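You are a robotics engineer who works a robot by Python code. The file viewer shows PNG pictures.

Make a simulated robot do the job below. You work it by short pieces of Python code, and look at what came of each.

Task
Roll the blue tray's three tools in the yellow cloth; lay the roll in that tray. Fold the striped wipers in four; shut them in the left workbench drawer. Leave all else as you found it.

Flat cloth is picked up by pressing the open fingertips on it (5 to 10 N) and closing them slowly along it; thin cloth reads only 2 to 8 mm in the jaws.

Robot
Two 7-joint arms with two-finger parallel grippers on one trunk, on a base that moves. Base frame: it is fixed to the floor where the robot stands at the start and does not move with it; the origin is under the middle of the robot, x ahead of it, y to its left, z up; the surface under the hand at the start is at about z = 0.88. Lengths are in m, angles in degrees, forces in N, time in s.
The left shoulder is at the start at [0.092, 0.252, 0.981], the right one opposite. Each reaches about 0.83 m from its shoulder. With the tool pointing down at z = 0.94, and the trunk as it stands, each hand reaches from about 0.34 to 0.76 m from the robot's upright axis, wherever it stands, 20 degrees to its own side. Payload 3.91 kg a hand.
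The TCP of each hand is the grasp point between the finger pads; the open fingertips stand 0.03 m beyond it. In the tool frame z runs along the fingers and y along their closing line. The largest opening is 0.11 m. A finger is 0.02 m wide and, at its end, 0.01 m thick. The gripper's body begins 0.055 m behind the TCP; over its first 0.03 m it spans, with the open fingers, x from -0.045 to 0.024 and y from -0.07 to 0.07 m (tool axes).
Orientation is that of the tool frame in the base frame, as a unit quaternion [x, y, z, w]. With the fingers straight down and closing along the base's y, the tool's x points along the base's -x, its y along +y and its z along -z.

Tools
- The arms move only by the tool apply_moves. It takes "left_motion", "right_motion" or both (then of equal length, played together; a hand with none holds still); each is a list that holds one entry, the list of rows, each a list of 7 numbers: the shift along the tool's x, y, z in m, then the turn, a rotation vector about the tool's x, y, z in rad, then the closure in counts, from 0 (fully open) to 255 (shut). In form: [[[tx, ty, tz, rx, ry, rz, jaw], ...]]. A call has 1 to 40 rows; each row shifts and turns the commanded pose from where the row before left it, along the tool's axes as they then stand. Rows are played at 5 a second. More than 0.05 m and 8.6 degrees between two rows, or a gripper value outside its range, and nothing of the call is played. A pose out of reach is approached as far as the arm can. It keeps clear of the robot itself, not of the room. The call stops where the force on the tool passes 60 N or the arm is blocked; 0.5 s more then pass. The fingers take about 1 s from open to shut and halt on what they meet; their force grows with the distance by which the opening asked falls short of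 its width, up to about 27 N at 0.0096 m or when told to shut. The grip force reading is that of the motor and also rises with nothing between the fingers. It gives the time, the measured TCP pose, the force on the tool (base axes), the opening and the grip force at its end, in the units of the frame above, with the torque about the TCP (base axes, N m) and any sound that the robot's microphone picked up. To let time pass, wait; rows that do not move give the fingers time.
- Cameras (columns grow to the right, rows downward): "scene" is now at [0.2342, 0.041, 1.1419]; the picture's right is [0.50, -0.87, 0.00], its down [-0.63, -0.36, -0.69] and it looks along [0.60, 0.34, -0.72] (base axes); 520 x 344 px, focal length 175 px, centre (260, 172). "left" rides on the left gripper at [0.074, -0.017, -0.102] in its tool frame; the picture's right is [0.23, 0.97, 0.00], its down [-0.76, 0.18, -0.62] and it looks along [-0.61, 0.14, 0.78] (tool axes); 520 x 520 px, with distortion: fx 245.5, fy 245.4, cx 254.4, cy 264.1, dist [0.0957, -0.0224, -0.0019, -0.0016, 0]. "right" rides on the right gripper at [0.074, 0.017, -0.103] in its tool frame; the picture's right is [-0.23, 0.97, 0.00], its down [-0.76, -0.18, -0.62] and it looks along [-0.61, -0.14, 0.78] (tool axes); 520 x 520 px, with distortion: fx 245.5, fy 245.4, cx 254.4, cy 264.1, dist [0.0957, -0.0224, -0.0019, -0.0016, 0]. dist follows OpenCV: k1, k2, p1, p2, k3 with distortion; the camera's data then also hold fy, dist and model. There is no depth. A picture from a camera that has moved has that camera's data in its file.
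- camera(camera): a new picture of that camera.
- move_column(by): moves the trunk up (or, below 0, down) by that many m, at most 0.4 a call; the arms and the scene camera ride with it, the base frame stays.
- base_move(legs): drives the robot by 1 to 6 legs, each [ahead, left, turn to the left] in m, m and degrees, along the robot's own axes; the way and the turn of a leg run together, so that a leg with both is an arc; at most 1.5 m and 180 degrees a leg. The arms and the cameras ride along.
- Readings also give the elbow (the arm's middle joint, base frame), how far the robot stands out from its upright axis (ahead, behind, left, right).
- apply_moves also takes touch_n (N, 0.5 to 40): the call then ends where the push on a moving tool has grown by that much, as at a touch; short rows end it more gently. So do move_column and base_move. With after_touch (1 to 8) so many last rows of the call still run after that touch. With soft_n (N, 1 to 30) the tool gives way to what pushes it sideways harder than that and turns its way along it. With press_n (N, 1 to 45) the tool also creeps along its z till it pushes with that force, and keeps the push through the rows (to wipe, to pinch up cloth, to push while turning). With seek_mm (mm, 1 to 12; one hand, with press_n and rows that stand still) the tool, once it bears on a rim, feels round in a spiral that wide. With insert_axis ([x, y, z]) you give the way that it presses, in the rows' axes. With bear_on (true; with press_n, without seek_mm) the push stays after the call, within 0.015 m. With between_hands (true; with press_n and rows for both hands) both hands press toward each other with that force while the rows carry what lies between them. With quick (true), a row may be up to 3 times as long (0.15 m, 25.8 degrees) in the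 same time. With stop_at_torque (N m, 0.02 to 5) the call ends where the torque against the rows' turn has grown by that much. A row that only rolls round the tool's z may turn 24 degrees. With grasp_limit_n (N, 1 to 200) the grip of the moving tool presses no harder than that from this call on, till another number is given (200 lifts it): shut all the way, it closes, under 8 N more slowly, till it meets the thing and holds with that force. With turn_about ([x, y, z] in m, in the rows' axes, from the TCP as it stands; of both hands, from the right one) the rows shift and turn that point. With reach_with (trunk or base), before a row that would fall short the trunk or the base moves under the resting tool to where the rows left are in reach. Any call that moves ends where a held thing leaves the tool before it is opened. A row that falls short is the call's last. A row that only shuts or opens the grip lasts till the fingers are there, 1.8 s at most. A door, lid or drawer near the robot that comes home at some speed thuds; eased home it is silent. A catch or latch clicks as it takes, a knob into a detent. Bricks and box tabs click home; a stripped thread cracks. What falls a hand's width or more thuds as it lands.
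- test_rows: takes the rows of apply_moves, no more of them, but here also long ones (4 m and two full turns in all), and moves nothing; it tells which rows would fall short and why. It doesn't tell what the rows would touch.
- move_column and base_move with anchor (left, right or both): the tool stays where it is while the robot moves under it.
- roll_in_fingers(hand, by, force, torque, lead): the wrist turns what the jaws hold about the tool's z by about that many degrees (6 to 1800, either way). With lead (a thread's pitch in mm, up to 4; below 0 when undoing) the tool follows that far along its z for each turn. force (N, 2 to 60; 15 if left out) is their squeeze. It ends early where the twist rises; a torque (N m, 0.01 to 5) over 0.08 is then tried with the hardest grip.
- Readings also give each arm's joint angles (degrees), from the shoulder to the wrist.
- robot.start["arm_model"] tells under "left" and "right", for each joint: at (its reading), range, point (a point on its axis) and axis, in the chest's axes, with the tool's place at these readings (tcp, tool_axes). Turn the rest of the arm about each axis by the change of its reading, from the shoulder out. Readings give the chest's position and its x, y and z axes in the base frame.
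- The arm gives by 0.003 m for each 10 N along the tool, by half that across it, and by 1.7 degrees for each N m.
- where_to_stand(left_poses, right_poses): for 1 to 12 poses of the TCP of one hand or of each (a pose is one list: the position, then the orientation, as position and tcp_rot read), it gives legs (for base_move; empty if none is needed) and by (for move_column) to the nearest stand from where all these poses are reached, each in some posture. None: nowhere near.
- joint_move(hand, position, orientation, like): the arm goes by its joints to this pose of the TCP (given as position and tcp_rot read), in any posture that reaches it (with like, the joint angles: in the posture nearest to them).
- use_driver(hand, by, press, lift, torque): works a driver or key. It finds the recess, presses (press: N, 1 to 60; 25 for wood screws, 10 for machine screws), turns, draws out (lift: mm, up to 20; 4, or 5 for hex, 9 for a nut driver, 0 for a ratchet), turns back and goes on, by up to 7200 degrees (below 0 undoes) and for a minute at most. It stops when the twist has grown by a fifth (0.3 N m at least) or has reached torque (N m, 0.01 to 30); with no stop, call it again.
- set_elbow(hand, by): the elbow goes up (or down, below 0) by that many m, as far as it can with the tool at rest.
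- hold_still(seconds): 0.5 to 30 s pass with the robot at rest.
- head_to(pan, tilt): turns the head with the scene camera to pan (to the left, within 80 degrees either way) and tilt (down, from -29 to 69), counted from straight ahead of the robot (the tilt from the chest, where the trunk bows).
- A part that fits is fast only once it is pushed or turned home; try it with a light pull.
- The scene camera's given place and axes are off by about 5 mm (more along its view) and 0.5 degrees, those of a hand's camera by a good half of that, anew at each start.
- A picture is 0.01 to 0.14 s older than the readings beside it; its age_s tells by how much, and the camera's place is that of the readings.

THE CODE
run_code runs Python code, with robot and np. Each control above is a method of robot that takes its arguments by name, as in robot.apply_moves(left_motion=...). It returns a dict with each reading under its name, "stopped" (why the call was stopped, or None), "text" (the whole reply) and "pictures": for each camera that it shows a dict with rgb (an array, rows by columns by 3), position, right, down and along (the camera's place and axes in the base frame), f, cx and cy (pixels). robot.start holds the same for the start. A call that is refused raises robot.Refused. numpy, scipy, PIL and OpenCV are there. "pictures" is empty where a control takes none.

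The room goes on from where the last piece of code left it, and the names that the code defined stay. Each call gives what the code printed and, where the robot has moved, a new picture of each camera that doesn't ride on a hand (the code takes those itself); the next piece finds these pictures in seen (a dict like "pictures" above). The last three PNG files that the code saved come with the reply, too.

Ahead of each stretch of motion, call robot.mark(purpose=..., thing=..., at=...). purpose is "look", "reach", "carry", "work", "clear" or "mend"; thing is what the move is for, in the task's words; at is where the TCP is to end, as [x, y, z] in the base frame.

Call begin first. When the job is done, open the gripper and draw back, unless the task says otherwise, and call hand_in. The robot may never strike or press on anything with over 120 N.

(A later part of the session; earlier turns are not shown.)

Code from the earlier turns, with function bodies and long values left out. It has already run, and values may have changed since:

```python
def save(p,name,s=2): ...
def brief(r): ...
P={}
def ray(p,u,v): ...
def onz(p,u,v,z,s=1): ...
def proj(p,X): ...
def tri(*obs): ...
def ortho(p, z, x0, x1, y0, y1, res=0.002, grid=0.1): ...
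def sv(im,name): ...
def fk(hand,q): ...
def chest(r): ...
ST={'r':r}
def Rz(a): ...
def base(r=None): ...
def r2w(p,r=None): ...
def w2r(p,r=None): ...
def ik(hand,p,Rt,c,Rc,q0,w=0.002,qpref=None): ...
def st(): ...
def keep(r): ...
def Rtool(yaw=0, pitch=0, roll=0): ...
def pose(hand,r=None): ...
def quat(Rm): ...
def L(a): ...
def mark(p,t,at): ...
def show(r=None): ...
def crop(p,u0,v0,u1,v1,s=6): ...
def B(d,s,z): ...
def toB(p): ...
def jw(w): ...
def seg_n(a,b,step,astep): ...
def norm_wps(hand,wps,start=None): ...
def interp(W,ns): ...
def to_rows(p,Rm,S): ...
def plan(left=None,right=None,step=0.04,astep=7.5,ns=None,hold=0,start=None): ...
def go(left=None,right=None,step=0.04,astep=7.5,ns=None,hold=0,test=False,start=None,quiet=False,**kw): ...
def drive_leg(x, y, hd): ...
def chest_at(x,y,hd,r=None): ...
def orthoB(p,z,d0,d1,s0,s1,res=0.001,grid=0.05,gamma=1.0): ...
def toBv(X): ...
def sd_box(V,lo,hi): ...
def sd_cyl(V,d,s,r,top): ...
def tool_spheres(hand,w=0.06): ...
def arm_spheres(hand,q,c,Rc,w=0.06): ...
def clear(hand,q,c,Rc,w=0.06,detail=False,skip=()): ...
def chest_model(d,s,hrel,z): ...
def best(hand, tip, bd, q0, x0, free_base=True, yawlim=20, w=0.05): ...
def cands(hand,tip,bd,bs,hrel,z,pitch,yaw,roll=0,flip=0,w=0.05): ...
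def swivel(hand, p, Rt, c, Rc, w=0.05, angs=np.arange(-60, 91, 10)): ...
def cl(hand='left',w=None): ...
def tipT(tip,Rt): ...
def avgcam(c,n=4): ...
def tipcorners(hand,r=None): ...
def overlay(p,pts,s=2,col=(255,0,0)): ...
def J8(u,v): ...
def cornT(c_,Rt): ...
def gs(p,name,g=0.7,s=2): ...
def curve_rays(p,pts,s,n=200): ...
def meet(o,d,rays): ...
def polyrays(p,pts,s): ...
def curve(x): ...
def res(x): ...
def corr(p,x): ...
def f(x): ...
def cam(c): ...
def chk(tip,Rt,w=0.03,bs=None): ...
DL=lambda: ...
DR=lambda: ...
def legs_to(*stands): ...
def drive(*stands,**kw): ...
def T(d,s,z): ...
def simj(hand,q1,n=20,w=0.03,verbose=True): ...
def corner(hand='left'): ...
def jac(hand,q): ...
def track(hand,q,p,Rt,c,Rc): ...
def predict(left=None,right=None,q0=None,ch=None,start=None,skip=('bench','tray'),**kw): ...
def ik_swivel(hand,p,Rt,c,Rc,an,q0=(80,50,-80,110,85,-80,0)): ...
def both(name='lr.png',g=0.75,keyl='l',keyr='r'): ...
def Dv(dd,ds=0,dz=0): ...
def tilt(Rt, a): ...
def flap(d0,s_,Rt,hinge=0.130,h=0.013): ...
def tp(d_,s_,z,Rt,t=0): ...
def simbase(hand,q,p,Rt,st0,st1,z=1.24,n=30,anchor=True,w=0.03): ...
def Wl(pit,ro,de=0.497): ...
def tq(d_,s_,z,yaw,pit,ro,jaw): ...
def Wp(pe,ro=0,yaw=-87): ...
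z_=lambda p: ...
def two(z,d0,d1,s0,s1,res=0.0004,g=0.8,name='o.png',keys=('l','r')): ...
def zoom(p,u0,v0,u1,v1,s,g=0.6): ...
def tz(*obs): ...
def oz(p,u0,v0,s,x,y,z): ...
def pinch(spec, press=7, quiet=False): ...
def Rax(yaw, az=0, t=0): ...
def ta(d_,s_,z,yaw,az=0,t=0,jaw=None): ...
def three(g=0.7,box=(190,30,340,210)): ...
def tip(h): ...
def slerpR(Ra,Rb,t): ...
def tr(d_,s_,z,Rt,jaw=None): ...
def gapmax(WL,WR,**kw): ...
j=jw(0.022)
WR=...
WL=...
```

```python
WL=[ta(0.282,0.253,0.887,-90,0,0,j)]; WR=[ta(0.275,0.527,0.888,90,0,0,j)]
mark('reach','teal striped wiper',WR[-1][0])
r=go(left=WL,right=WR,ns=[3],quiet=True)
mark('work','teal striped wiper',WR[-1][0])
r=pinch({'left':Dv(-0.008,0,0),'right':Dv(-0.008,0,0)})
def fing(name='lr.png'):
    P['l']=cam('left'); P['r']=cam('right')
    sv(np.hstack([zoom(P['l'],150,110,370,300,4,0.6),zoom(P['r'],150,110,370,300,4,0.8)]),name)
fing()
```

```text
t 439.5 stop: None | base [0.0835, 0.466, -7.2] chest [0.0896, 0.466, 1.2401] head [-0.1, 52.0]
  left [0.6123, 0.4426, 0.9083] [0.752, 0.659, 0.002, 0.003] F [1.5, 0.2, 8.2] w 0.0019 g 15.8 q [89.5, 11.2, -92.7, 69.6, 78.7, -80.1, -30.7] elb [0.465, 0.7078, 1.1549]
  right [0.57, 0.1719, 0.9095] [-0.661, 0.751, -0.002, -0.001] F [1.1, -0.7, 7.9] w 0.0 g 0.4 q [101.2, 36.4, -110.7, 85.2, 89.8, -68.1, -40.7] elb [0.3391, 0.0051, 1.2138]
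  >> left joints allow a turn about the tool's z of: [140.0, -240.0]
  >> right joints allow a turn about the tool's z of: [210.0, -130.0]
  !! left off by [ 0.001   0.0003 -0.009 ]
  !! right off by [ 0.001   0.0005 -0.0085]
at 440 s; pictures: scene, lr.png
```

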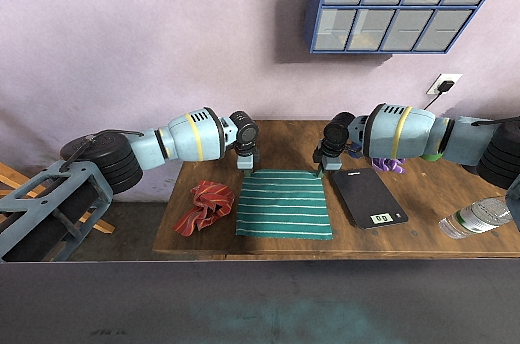

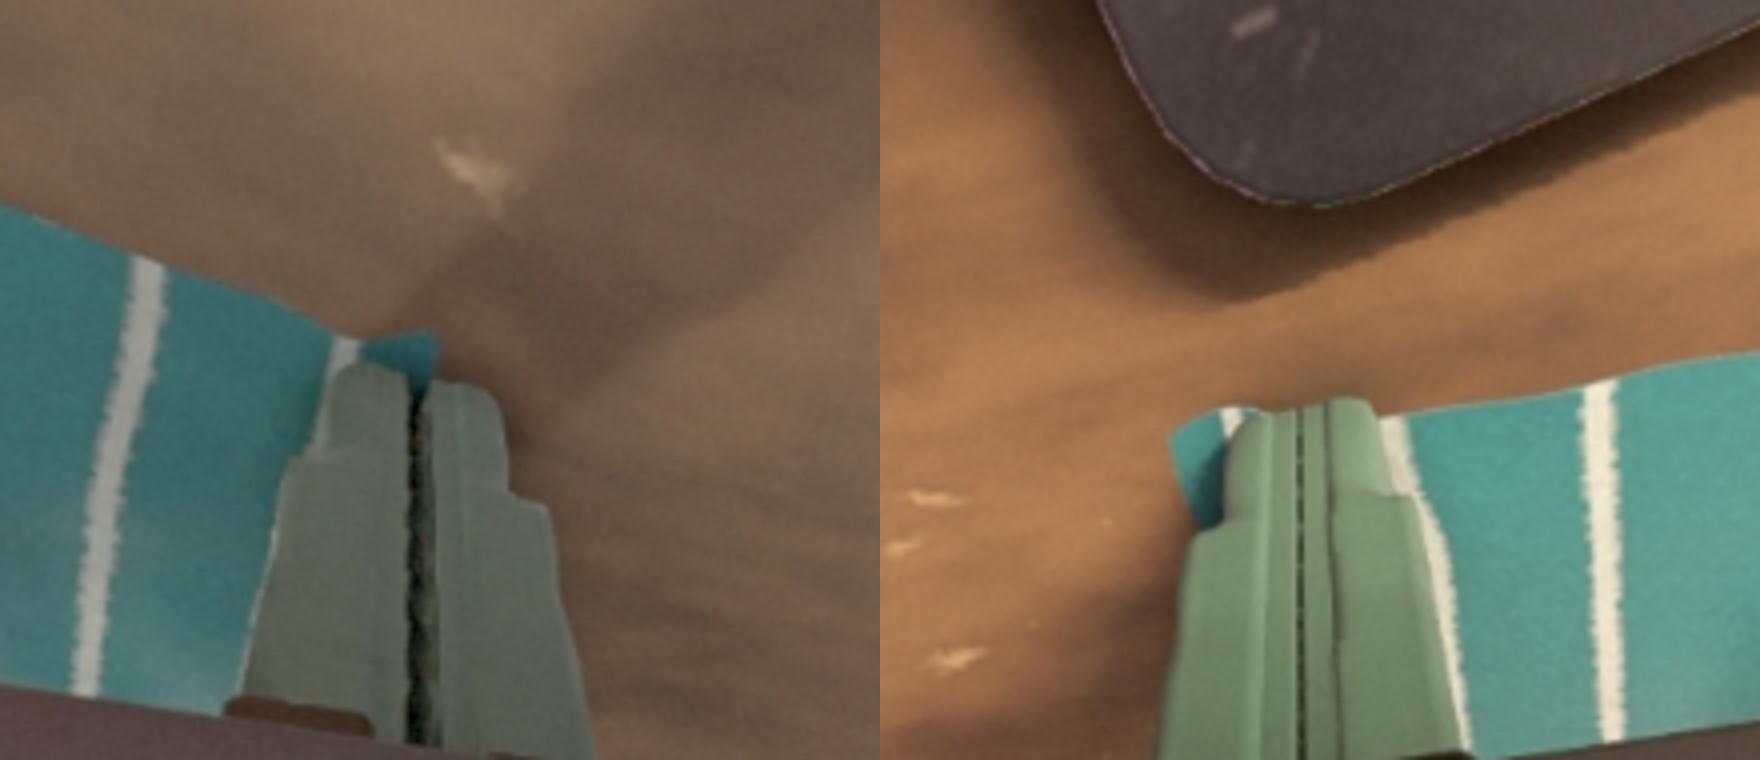

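```python
j=jw(0.04)
mark('mend','teal striped wiper',T(0.262,0.525,0.9))
r=go(right=[ta(0.266,0.526,0.892,90,0,0,255),ta(0.26,0.525,0.905,90,0,0,j)],ns=[1,3],hold=1)
P['l']=cam('left'); P['r']=cam('right'); P['s']=avgcam('scene')
sv(np.hstack([orthoB(P['l'],0.882,0.2,0.34,0.18,0.32,res=0.0002,grid=0.02,gamma=0.6),orthoB(P['r'],0.882,0.2,0.34,0.45,0.59,res=0.0002,grid=0.02,gamma=0.8)]),'o.png')
sv(orthoB(P['s'],0.882,0.0,0.36,0.15,0.6,res=0.0005,gamma=0.8),'s.png')
```

```text
t 440.6 stop: None | base [0.0835, 0.466, -7.2] chest [0.0899, 0.4658, 1.24] head [-0.1, 52.0]
  left [0.6123, 0.4426, 0.9083] [0.752, 0.659, 0.002, 0.003] F [0.9, 0.4, 7.3] w 0.0019 g 16.2 q [89.6, 11.2, -92.7, 69.7, 78.7, -80.2, -30.6] elb [0.465, 0.7078, 1.1549]
  right [0.5599, 0.1744, 0.9317] [-0.659, 0.753, 0.001, 0.0] F [-0.5, 0.7, 0.1] w 0.0405 g 0.0 q [103.4, 38.5, -109.8, 89.6, 90.3, -70.3, -38.5] elb [0.3321, -0.0049, 1.2249]
  >> right joints allow a turn about the tool's z of: [210.0, -130.0]
at 441 s; pictures: scene, o.png, s.png
```

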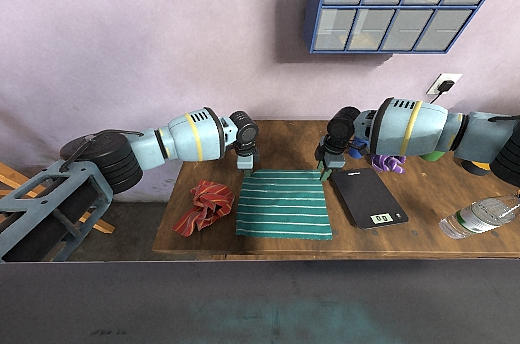

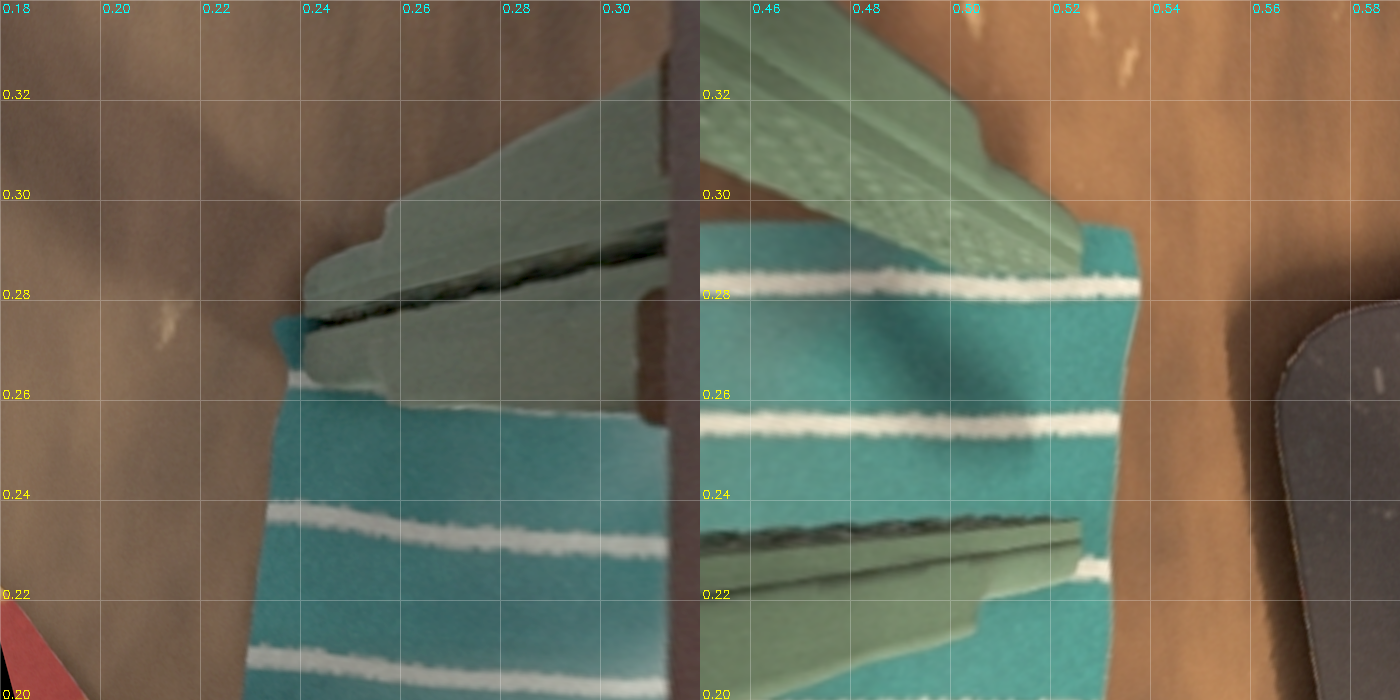

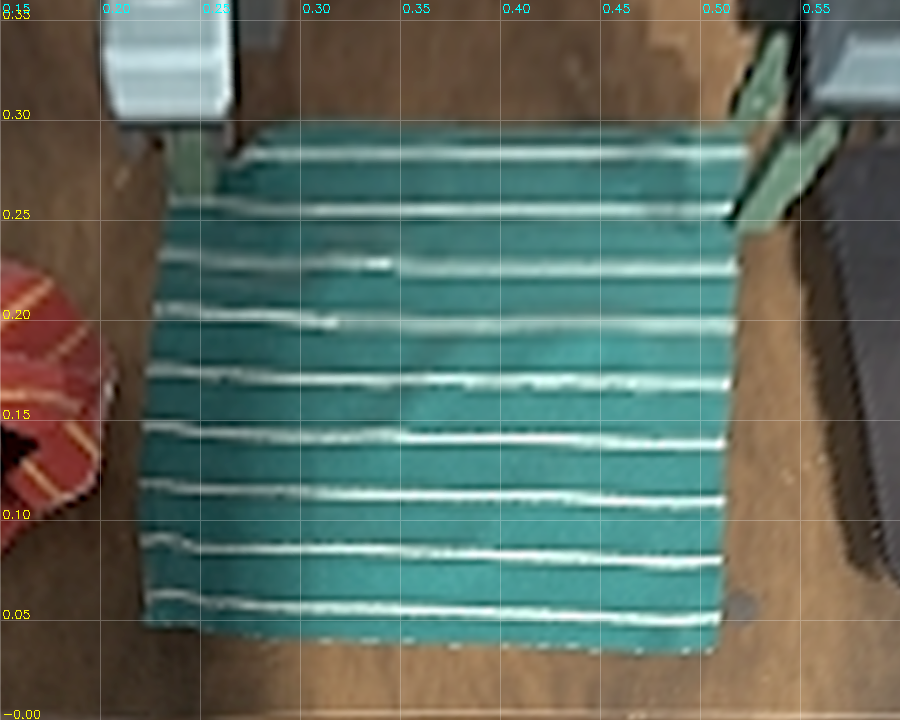

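```python
j=jw(0.034)
mark('mend','teal striped wiper',T(0.269,0.529,0.88))
r=go(right=[ta(0.269,0.529,0.888,90,0,0,j)],ns=[2],quiet=True)
r=pinch({'right':Dv(-0.008,0,0)},press=8)
fing()
```

```text
t 444.8 stop: None | base [0.0835, 0.466, -7.2] chest [0.0896, 0.466, 1.24] head [-0.1, 52.0]
  left [0.6118, 0.4426, 0.9083] [0.752, 0.659, 0.002, 0.003] F [0.4, 0.2, 7.7] w 0.0019 g 15.2 q [89.5, 11.2, -92.6, 69.6, 78.7, -80.2, -30.7] elb [0.465, 0.7078, 1.1549]
  right [0.5638, 0.1711, 0.9093] [-0.659, 0.752, 0.002, 0.001] F [1.0, -0.3, 7.3] w 0.002 g 25.9 q [100.5, 37.6, -109.5, 86.7, 89.1, -68.6, -40.0] elb [0.3343, -0.0012, 1.212]
  >> right joints allow a turn about the tool's z of: [210.0, -130.0]
  !! right off by [ 0.0013  0.0007 -0.0087]
at 445 s; pictures: scene, lr.png
```

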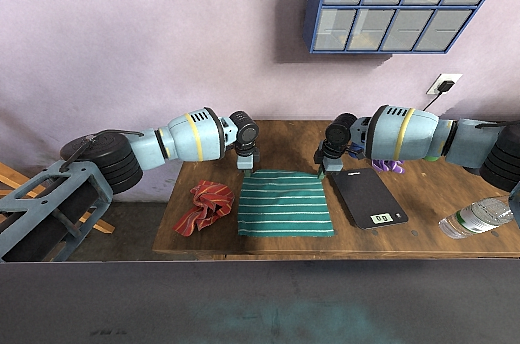

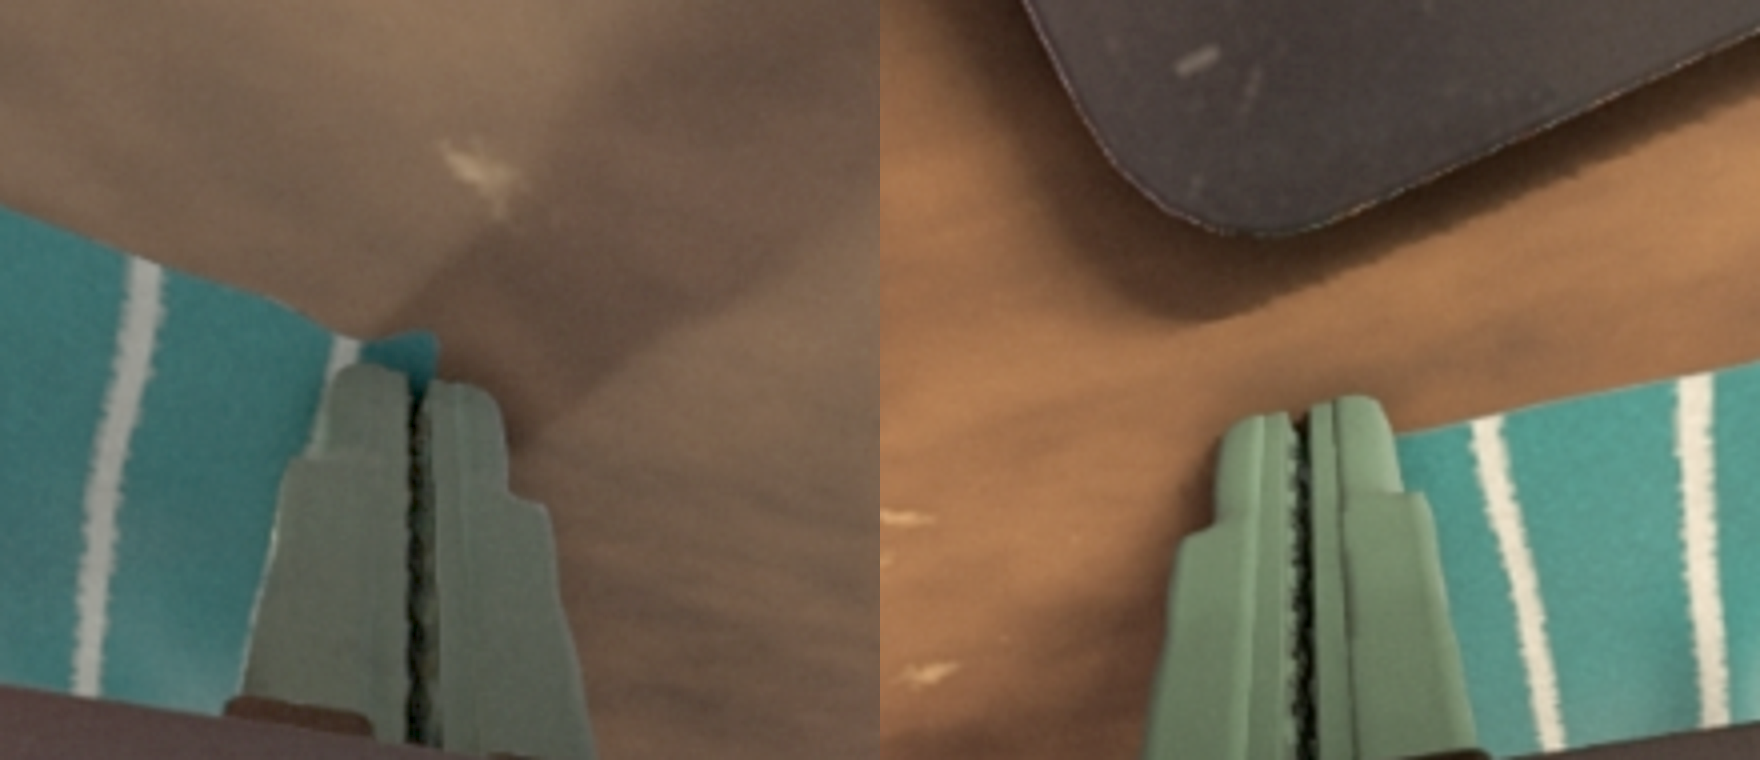

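```python
P['s']=avgcam('scene'); sv(orthoB(P['s'],0.882,0.0,0.36,0.15,0.6,res=0.0005,gamma=0.8),'s.png')
def arc(a,b,h,z0,z1,ts):
    a=np.array(a);b=np.array(b); out=[]
    for t in ts:
        th=np.pi*t; x=(1-np.cos(th))/2*0.6+t*0.4
        out.append((*(a+(b-a)*x),z0+(z1-z0)*t+h*np.sin(th)))
    return out
ts=[0.12,0.3,0.5,0.7,0.88]
aL=arc(toB(tip('left'))[:2],(0.082,0.238),0.075,0.88,0.893,ts); aR=arc(toB(tip('right'))[:2],(0.085,0.516),0.068,0.88,0.893,ts)
WL=[ta(*p,-90,0,0,255) for p in aL]; WR=[ta(*p,90,0,0,255) for p in aR]
o=predict(left=WL,right=WR); print(gapmax(WL,WR),np.round(aL,3))
mark('work','teal striped wiper',WR[-1][0])
r=go(left=WL,right=WR,step=0.025,hold=1)
P['l']=cam('left'); P['r']=cam('right')
sv(np.hstack([orthoB(P['l'],0.882,0.0,0.14,0.17,0.31,res=0.0002,grid=0.02,gamma=0.6),orthoB(P['r'],0.882,0.0,0.14,0.44,0.58,res=0.0002,grid=0.02,gamma=0.8)]),'o.png')
```

```text
pred left q [ 91.  25. -94. 116.  75. -87.   2.] elb [ 0.078 -0.068  1.164] clear (0.222, {}) err 0.0 limit (26, 6) minj6 83
  pred right q [ 106.   52. -113.  127.   78.  -72.  -13.] elb [0.003 0.794 1.235] clear (0.075, {}) err 0.0 limit (17, 4) minj6 71
[0.276 0.276 0.276 0.276 0.277 0.277 0.277 0.278 0.278] [[0.262 0.252 0.909]
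 [0.228 0.249 0.945]
 [0.179 0.245 0.962]
 [0.129 0.242 0.95 ]
 [0.095 0.239 0.919]]
t 447.8 stop: None | base [0.0835, 0.4661, -7.2] chest [0.0901, 0.4657, 1.2406] head [-0.1, 52.0]
  left [0.4354, 0.4795, 0.9468] [0.751, 0.66, -0.001, -0.004] F [-0.3, 0.0, -0.1] w 0.0019 g 15.3 q [89.6, 24.5, -93.6, 116.1, 75.1, -87.4, 2.0] elb [0.4579, 0.7862, 1.16]
  right [0.4002, 0.2031, 0.9428] [-0.659, 0.752, -0.001, -0.001] F [-0.3, 0.5, 0.2] w 0.002 g 26.2 q [104.7, 52.4, -112.3, 127.4, 77.4, -73.0, -12.7] elb [0.271, -0.059, 1.23]
  >> left joints allow a turn about the tool's z of: [170.0, -180.0]
  >> right joints allow a turn about the tool's z of: [190.0, -160.0]
at 448 s; pictures: scene, s.png, o.png
```

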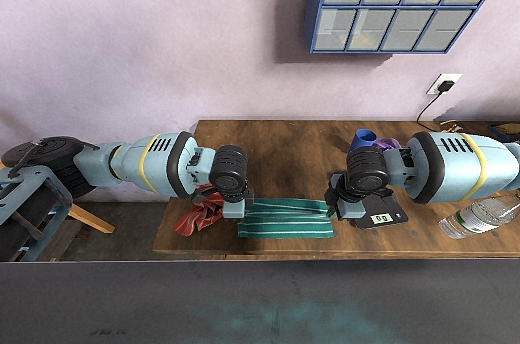

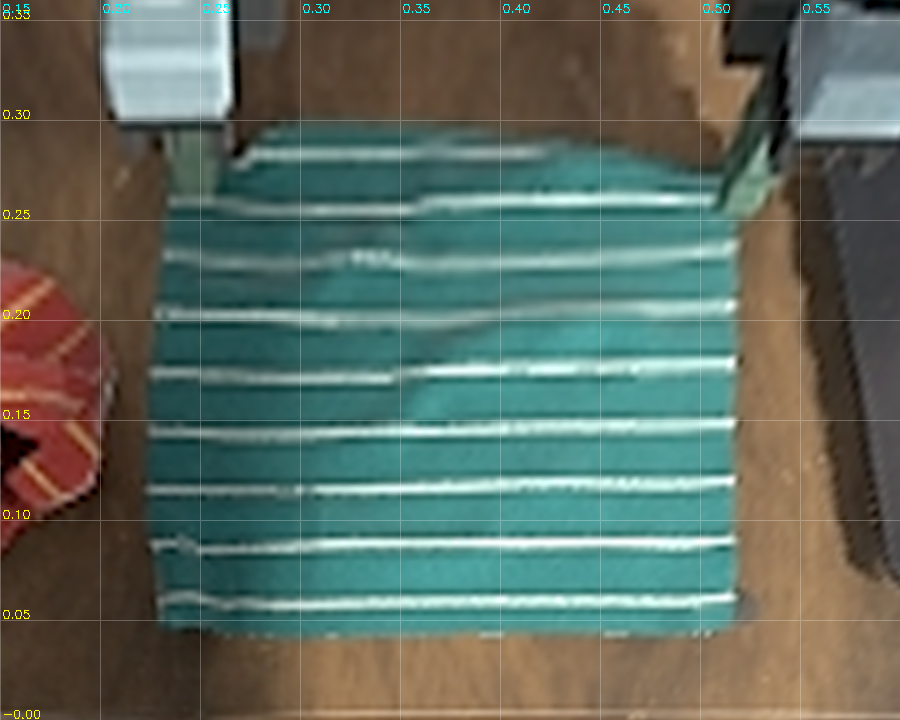

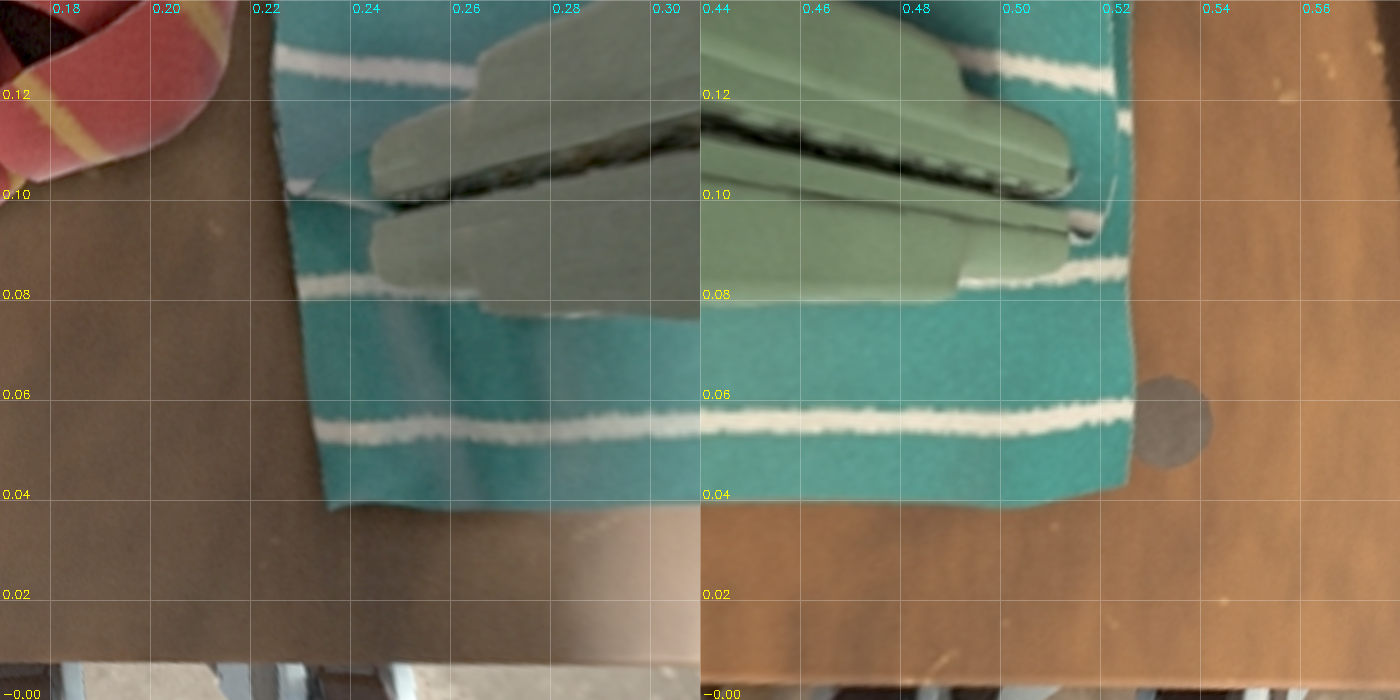

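```python
jo=jw(0.016)
WL=[ta(0.068,0.246,0.890,-90,0,0,255),ta(0.064,0.246,0.890,-90,0,0,jo),ta(0.025,0.246,0.891,-90,0,0,jo),ta(0.03,0.245,0.95,-90,0,0,jw(0.034))]
WR=[ta(0.084,0.521,0.891,90,0,0,255),ta(0.080,0.521,0.891,90,0,0,jo),ta(0.030,0.521,0.892,90,0,0,jo),ta(0.05,0.51,0.95,90,0,0,jw(0.034))]
o=predict(left=WL,right=WR)
mark('work','teal striped wiper',WR[0][0])
r=go(left=WL[:1],right=WR[:1],ns=[4],quiet=True)
mark('clear','teal striped wiper',WR[-1][0])
r=go(left=WL[1:],right=WR[1:],ns=[3,5,3],hold=1)
P['l']=cam('left'); P['r']=cam('right'); P['s']=avgcam('scene')
sv(np.hstack([orthoB(P['l'],0.885,0.0,0.2,0.18,0.32,res=0.00025,grid=0.02,gamma=0.6),orthoB(P['r'],0.885,0.0,0.2,0.44,0.58,res=0.00025,grid=0.02,gamma=0.8)]),'o.png')
sv(orthoB(P['s'],0.885,0.0,0.26,0.15,0.6,res=0.0005,gamma=0.8),'s.png')
```

```text
pred left q [ 91.  23. -92. 129.  77. -92.  15.] elb [ 0.082 -0.059  1.166] clear (0.387, {}) err 0.0 limit (15, 4) minj6 86
  pred right q [ 108.   55. -111.  138.   80.  -77.   -5.] elb [-0.008  0.804  1.245] clear (0.057, {'bottle': (0.057, 28)}) err 0.0 limit (5, 4) minj6 71
t 451.7 stop: None | base [0.0835, 0.4661, -7.2] chest [0.0903, 0.4656, 1.2403] head [-0.1, 52.0]
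  left [0.3701, 0.4819, 0.9806] [0.751, 0.66, 0.0, -0.003] F [-0.6, -0.2, -0.2] w 0.0342 g 0.1 q [91.1, 22.9, -91.8, 128.5, 77.3, -92.0, 15.3] elb [0.4619, 0.776, 1.1668]
  right [0.3554, 0.2168, 0.9799] [-0.659, 0.752, 0.001, 0.003] F [-0.6, 0.0, 0.1] w 0.0342 g 0.0 q [109.3, 54.9, -111.4, 138.5, 79.6, -76.2, -5.4] elb [0.2599, -0.0679, 1.2471]
  >> left joints allow a turn about the tool's z of: [190.0, -160.0]
  >> right joints allow a turn about the tool's z of: [180.0, -170.0]
at 452 s; pictures: scene, o.png, s.png
```

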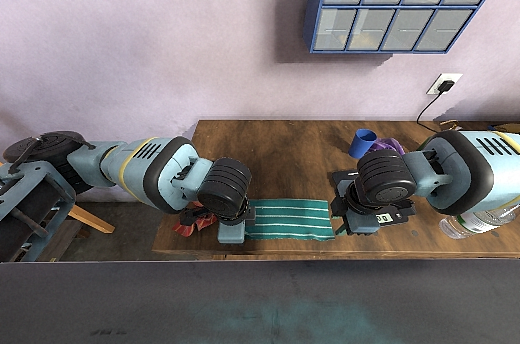

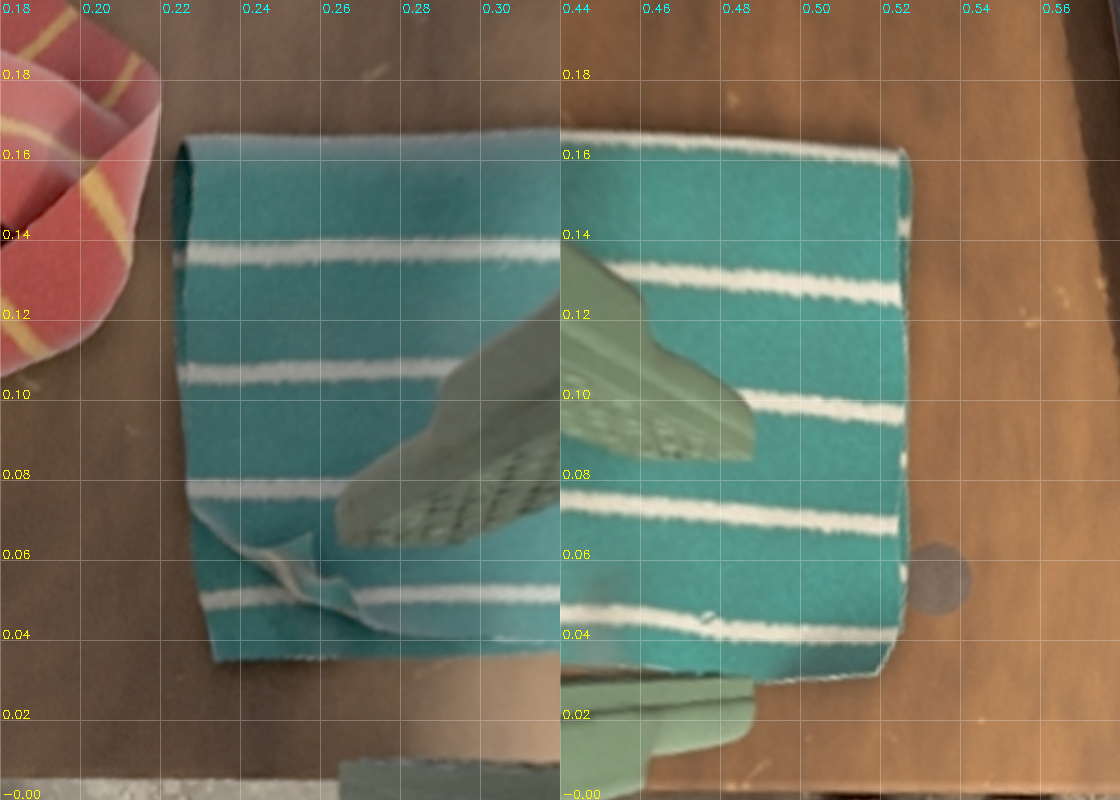

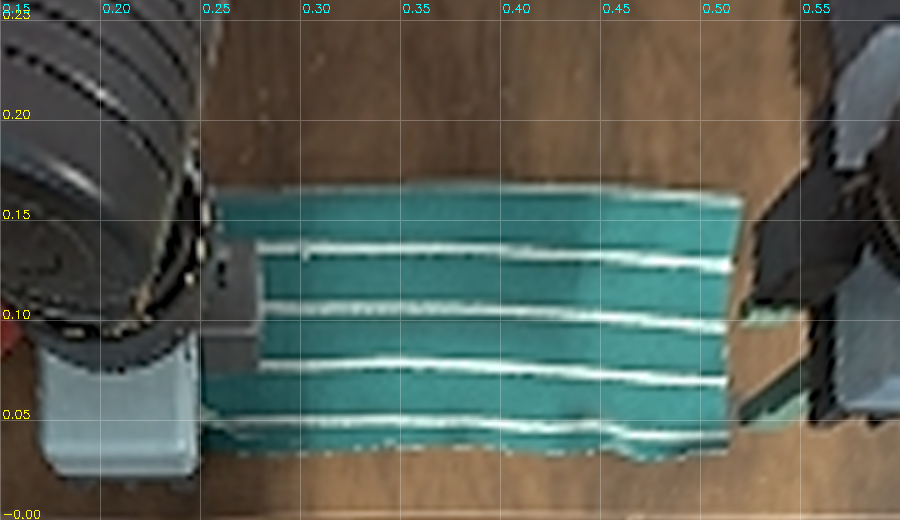

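```python
P['l']=avgcam('left'); sv(zoom(P['l'],200,100,340,230,8,0.55),'l.png')
```

```text
at 452 s; pictures: l.png
```

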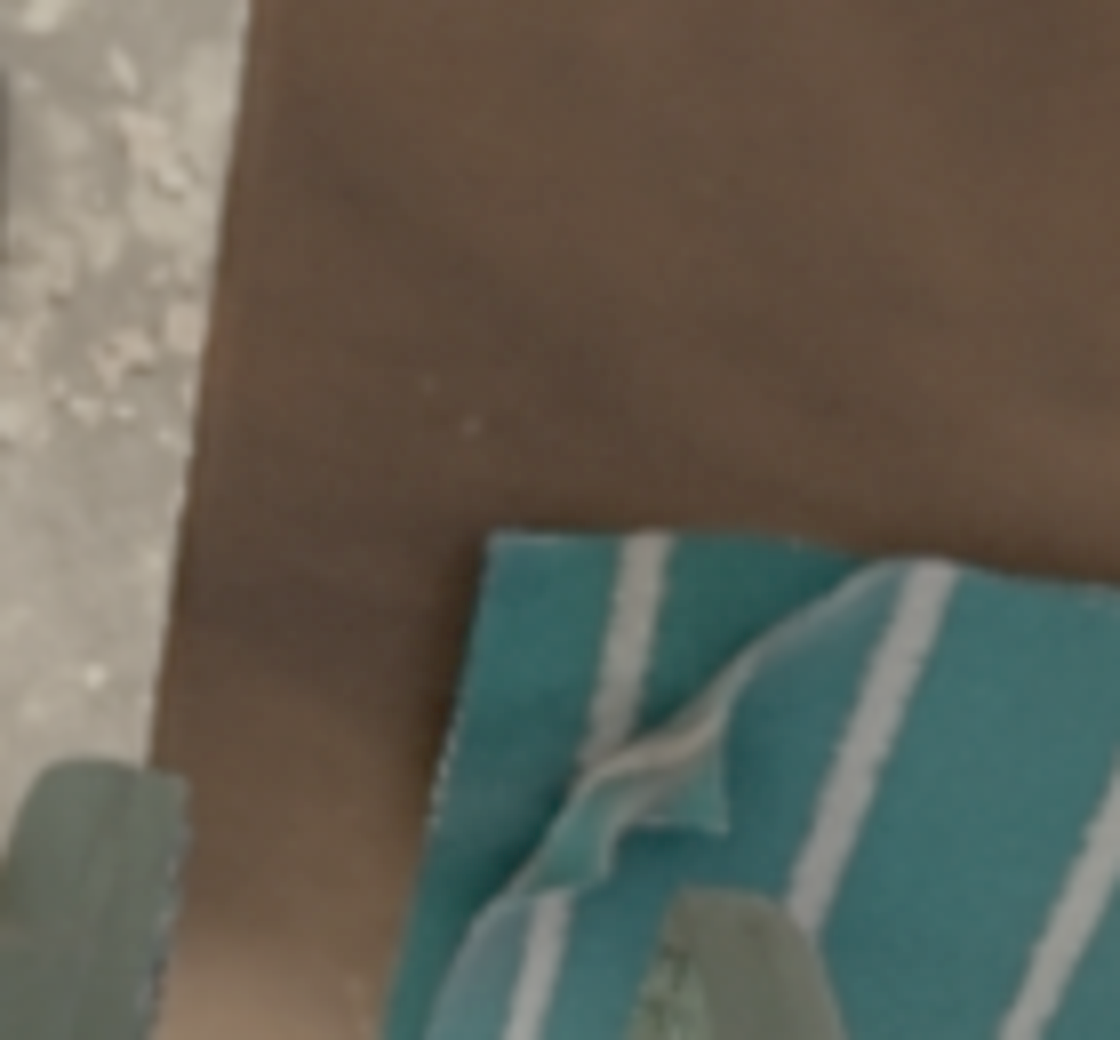

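```python
j=jw(0.034)
def fold2_test(dn,df,s0,s1,t=8,hand_near='left'):
    WLp=[ta(0.07,0.24,0.93,-45,90,t/2,j),ta(dn,s0,0.94,0,90,t,j),ta(dn,s0,0.888,0,90,t,j)]
    WRp=[ta(0.14,0.40,0.97,135,270,t/2,j),ta(df,s0+0.01,0.94,180,270,t,j),ta(df,s0+0.01,0.888,180,270,t,j)]
    ts=[0.15,0.5,0.85,1.0]
    WLf=[ta(*p,0,90,t,255) for p in arc((dn,s0),(dn,s1),0.075,0.88,0.893,ts)]
    WRf=[ta(*p,180,270,t,255) for p in arc((df,s0+0.01),(df,s1+0.01),0.075,0.88,0.893,ts)]
    predict(left=WLp,right=WRp); predict(left=WLp+WLf,right=WRp+WRf); go(left=WLp+WLf,right=WRp+WRf,test=True)
fold2_test(0.047,0.152,0.253,0.475,8)
fold2_test(0.047,0.152,0.253,0.475,3)
```

```text
pred left q [ 77.  22. -92. 126.  55. -97. 102.] elb [ 0.058 -0.053  1.092] clear (0.394, {}) err 0.0001 limit (13, 6) minj6 92
  pred right q [  98.    5. -105.   84.   94.  -75. -101.] elb [0.107 0.549 1.194] clear (0.089, {}) err 0.0 limit (9, 4) minj6 75
  pred left q [ 78. -17. -92.  86.  58. -95. 101.] elb [0.054 0.169 1.104] clear (0.288, {}) err 0.0001 limit (6, 2) minj6 92
  pred right q [ 101.   40. -109.  107.   90.  -74. -114.] elb [0.048 0.743 1.214] clear (0.075, {}) err 0.0 limit (9, 4) minj6 74
24 rows: every row is in reach
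  pred left q [ 78.  22. -91. 123.  62. -95.  99.] elb [ 0.06  -0.055  1.098] clear (0.385, {}) err 0.0001 limit (16, 6) minj6 92
  pred right q [  99.    6. -107.   89.   89.  -73.  -96.] elb [0.108 0.552 1.202] clear (0.089, {}) err 0.0 limit (9, 4) minj6 73
  pred left q [ 80. -16. -91.  83.  64. -93.  99.] elb [0.057 0.167 1.11 ] clear (0.288, {}) err 0.0001 limit (7, 2) minj6 92
  pred right q [ 103.   42. -111.  111.   84.  -71. -110.] elb [0.045 0.748 1.223] clear (0.078, {}) err 0.0 limit (9, 4) minj6 71
24 rows: every row is in reach
at 452 s; pictures: scene
```

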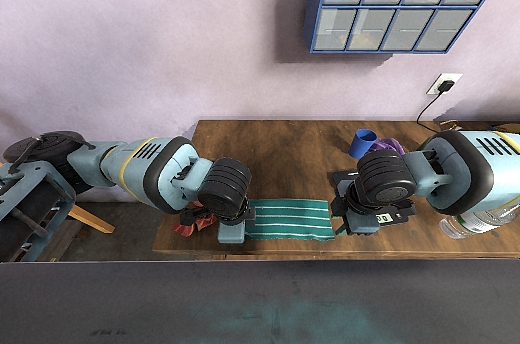

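```python
def armgap(qL,qR,w=0.034):
    c,Rc=chest(ST['r']); A,ra=arm_spheres('left',qL,c,Rc,w); Bq,rb=arm_spheres('right',qR,c,Rc,w)
    D=np.linalg.norm(A[:,None]-Bq[None],axis=2)-ra[:,None]-rb[None]; i=np.unravel_index(D.argmin(),D.shape); return round(float(D.min()),3),i
jc=jw(0.003)
WL=[ta(0.080,0.270,0.905,-70,0,0,jc),ta(0.080,0.270,0.8858,-60,0,0,jc),ta(0.030,0.226,0.885,-50,0,0,jc),ta(0.035,0.235,0.935,-25,90,2,j)]
WR=[ta(0.08,0.49,0.955,105,0,0,j),ta(0.10,0.47,0.96,115,270,1,j),ta(0.13,0.43,0.96,135,270,2,j),ta(0.15,0.38,0.955,155,270,4,j)]
o=predict(left=WL,right=WR); print(armgap(o['left'],o['right']))
mark('mend','teal striped wiper',WL[2][0])
r=go(left=WL,right=WR,ns=[3,3,7,4],hold=1)
P['l']=cam('left'); P['r']=cam('right')
sv(np.hstack([orthoB(P['l'],0.885,0.0,0.2,0.18,0.32,res=0.00025,grid=0.02,gamma=0.6),orthoB(P['r'],0.885,0.0,0.2,0.18,0.32,res=0.00025,grid=0.02,gamma=0.8)]),'o.png')
```

```text
pred left q [ 83.  25. -87. 130.  70. -97.  77.] elb [ 0.067 -0.07   1.127] clear (0.364, {}) err 0.0001 limit (14, 4) minj6 88
  pred right q [ 107.   26. -106.  107.   94.  -77.  -75.] elb [0.088 0.669 1.25 ] clear (0.087, {}) err 0.0 limit (8, 4) minj6 76
(0.083, (np.int64(1), np.int64(2)))
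t 455.5 stop: None | base [0.0835, 0.466, -7.2] chest [0.0904, 0.4657, 1.2403] head [-0.1, 52.0]
  left [0.3756, 0.4916, 0.9654] [0.281, 0.959, 0.004, 0.021] F [-0.6, 0.3, -0.1] w 0.0347 g 0.1 q [83.4, 25.0, -87.9, 129.9, 69.5, -97.2, 77.7] elb [0.449, 0.7888, 1.1289]
  right [0.4747, 0.3332, 0.9837] [0.959, -0.28, -0.037, 0.01] F [-0.7, 0.0, 0.2] w 0.0342 g 0.1 q [106.6, 26.0, -104.7, 106.3, 93.4, -77.7, -75.4] elb [0.3731, 0.056, 1.2461]
  >> left joints allow a turn about the tool's z of: [260.0, -100.0]
  >> right joints allow a turn about the tool's z of: [250.0, -90.0]
at 456 s; pictures: scene, o.png
```

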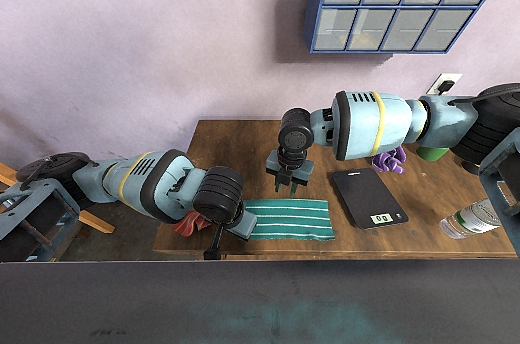

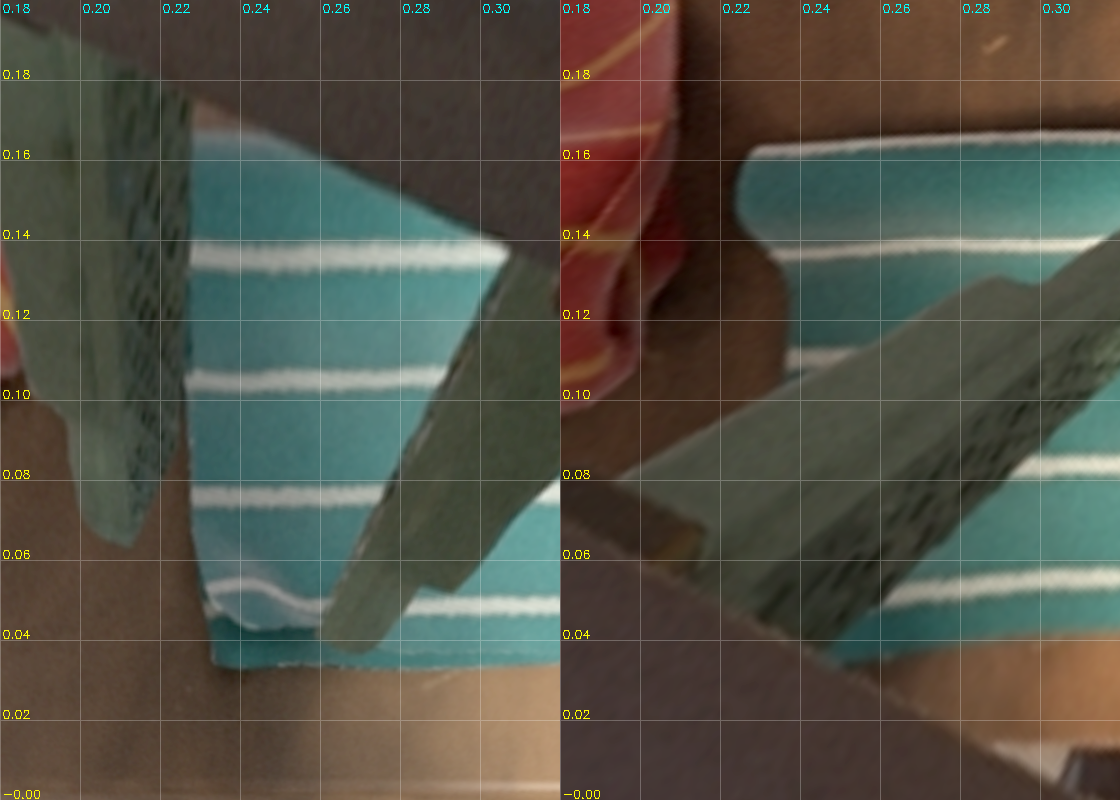

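```python
j=jw(0.036); t=5
WL=[ta(0.047,0.256,0.93,0,90,t,j),ta(0.049,0.258,0.892,0,90,t,j)]
WR=[ta(0.156,0.27,0.935,180,270,t,j),ta(0.154,0.264,0.893,180,270,t,j)]
o=predict(left=WL,right=WR); print(armgap(o['left'],o['right']))
mark('reach','teal striped wiper',WR[-1][0])
r=go(left=WL,right=WR,ns=[4,3])
if not r['stopped']:
    mark('work','teal striped wiper',WR[-1][0])
    r=pinch({'left':Dv(0,0.009,0),'right':Dv(0,0.009,0)},press=8)
fing()
```

```text
pred left q [ 77.  21. -90. 124.  60. -96. 100.] elb [ 0.061 -0.049  1.095] clear (0.412, {}) err 0.0 limit (15, 4) minj6 96
  pred right q [  99.    6. -105.   87.   91.  -75.  -98.] elb [0.108 0.553 1.2  ] clear (0.17, {}) err 0.0 limit (29, 2) minj6 75
(0.028, (np.int64(0), np.int64(4)))
t 457.4 stop: None | base [0.0835, 0.466, -7.2] chest [0.0908, 0.4654, 1.24] head [-0.1, 52.0]
  left [0.3844, 0.4669, 0.9222] [0.063, 0.997, -0.003, 0.042] F [-0.7, 0.1, -0.3] w 0.0347 g 0.0 q [76.8, 21.2, -89.3, 123.7, 59.5, -96.9, 100.2] elb [0.438, 0.7691, 1.092]
  right [0.4931, 0.4464, 0.924] [0.997, -0.065, -0.043, -0.005] F [-0.3, 0.1, 0.2] w 0.0342 g 0.0 q [99.1, 6.1, -105.8, 87.8, 91.3, -74.0, -98.2] elb [0.408, 0.1648, 1.202]
  >> left joints allow a turn about the tool's z of: [290.0, -80.0]
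  >> right joints allow a turn about the tool's z of: [270.0, -70.0]
t 460.5 stop: None | base [0.0835, 0.466, -7.2] chest [0.0902, 0.4659, 1.2399] head [-0.1, 52.0]
  left [0.3843, 0.458, 0.9098] [0.064, 0.997, -0.004, 0.044] F [0.0, 1.8, 6.5] w 0.0065 g 2.5 q [75.7, 19.7, -90.2, 121.4, 57.6, -96.0, 99.7] elb [0.4362, 0.7608, 1.0852]
  right [0.4903, 0.4394, 0.9102] [0.997, -0.064, -0.039, -0.005] F [-1.3, 0.7, 9.7] w 0.0026 g 26.3 q [97.7, 7.1, -106.6, 88.6, 89.2, -72.9, -98.1] elb [0.4061, 0.1599, 1.1942]
  >> left joints allow a turn about the tool's z of: [290.0, -90.0]
  >> right joints allow a turn about the tool's z of: [270.0, -70.0]
  !! left off by [ 0.0011  0.     -0.0124]
  !! right off by [-0.0016  0.0019 -0.0138]
at 461 s; pictures: scene, lr.png
```

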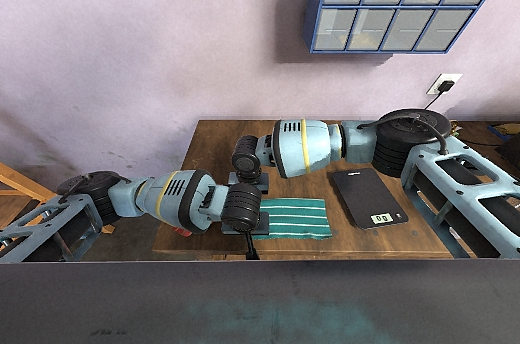

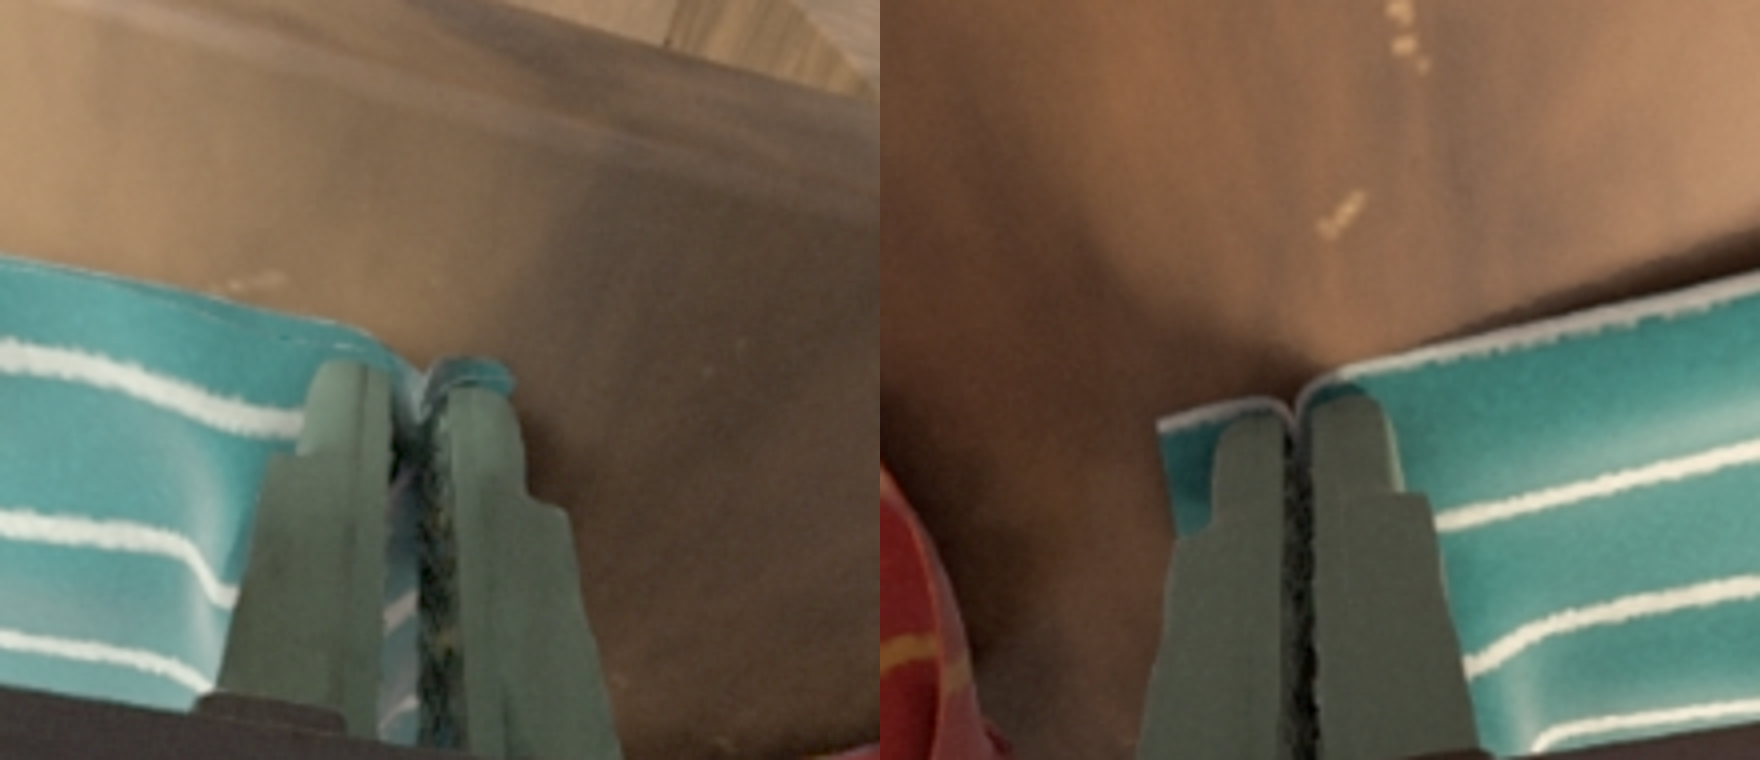

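```python
ts=[0.12,0.3,0.5,0.7,0.88]
pl=toB(tip('left')); pr=toB(tip('right')); print(pl,pr)
aL=arc(pl[:2],(0.049,0.458),0.066,0.881,0.897,ts); aR=arc(pr[:2],(0.150,0.466),0.066,0.881,0.897,ts)
p0,R0=pose('left'); p1,R1=pose('right')
WL=[(p0,R0,255)]+[ta(*p,0,90,t,255) for p in aL]; WR=[(p1,R1,255)]+[ta(*p,180,270,t,255) for p in aR]
o=predict(left=WL,right=WR); print(armgap(o['left'],o['right']))
mark('work','teal striped wiper',WR[-1][0])
r=go(left=WL[:3],right=WR[:3],ns=[2,3,2],step=0.02); fing('lr0.png')
if min(r['left_gripper_width'],r['right_gripper_width'])>0.001 and not r['stopped']:
    r=go(left=WL[3:],right=WR[3:],step=0.02,hold=1)
P['l']=cam('left'); P['r']=cam('right')
sv(np.vstack([orthoB(P['r'],0.884,0.1,0.2,0.36,0.58,res=0.0002,grid=0.02,gamma=0.8),orthoB(P['l'],0.884,0.0,0.1,0.36,0.58,res=0.0002,grid=0.02,gamma=0.7)]),'o.png')
```

```text
[0.05   0.2672 0.8799] [0.1525 0.2717 0.8803]
  pred left q [ 80. -12. -88.  93.  62. -99. 101.] elb [0.067 0.14  1.109] clear (0.306, {}) err 0.0 limit (11, 6) minj6 96
  pred right q [ 104.   37. -108.  110.   89.  -75. -108.] elb [0.059 0.726 1.229] clear (0.096, {}) err 0.0 limit (30, 2) minj6 73
(0.025, (np.int64(0), np.int64(4)))
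t 462.7 stop: None | base [0.0835, 0.4661, -7.2] chest [0.0905, 0.466, 1.2404] head [-0.1, 52.0]
  left [0.3783, 0.412, 0.9663] [0.063, 0.997, -0.003, 0.04] F [-0.3, 0.4, -0.2] w 0.0032 g 27.4 q [83.3, 10.8, -87.6, 118.1, 67.3, -98.9, 104.9] elb [0.4551, 0.7071, 1.1229]
  right [0.4834, 0.3918, 0.9653] [0.997, -0.064, -0.044, -0.004] F [-0.3, 0.1, 0.2] w 0.0026 g 26.6 q [102.9, 16.3, -103.4, 98.4, 92.9, -77.2, -98.6] elb [0.395, 0.1079, 1.227]
  >> left joints allow a turn about the tool's z of: [280.0, -70.0]
  >> right joints allow a turn about the tool's z of: [270.0, -70.0]
t 465.1 stop: None | base [0.0835, 0.4661, -7.2] chest [0.0905, 0.466, 1.2403] head [-0.1, 52.0]
  left [0.3604, 0.2813, 0.9492] [0.068, 0.997, -0.001, 0.045] F [0.2, 0.0, -0.1] w 0.0032 g 26.9 q [85.0, -11.9, -92.1, 92.7, 67.1, -94.1, 103.5] elb [0.4291, 0.579, 1.134]
  right [0.4648, 0.2609, 0.9495] [0.997, -0.068, -0.045, -0.001] F [-1.3, 0.3, 0.0] w 0.0026 g 26.8 q [103.2, 37.3, -107.0, 109.9, 89.1, -75.6, -107.2] elb [0.3359, 0.0011, 1.2269]
  >> left joints allow a turn about the tool's z of: [280.0, -80.0]
  >> right joints allow a turn about the tool's z of: [280.0, -60.0]
at 465 s; pictures: scene, lr0.png, o.png
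```

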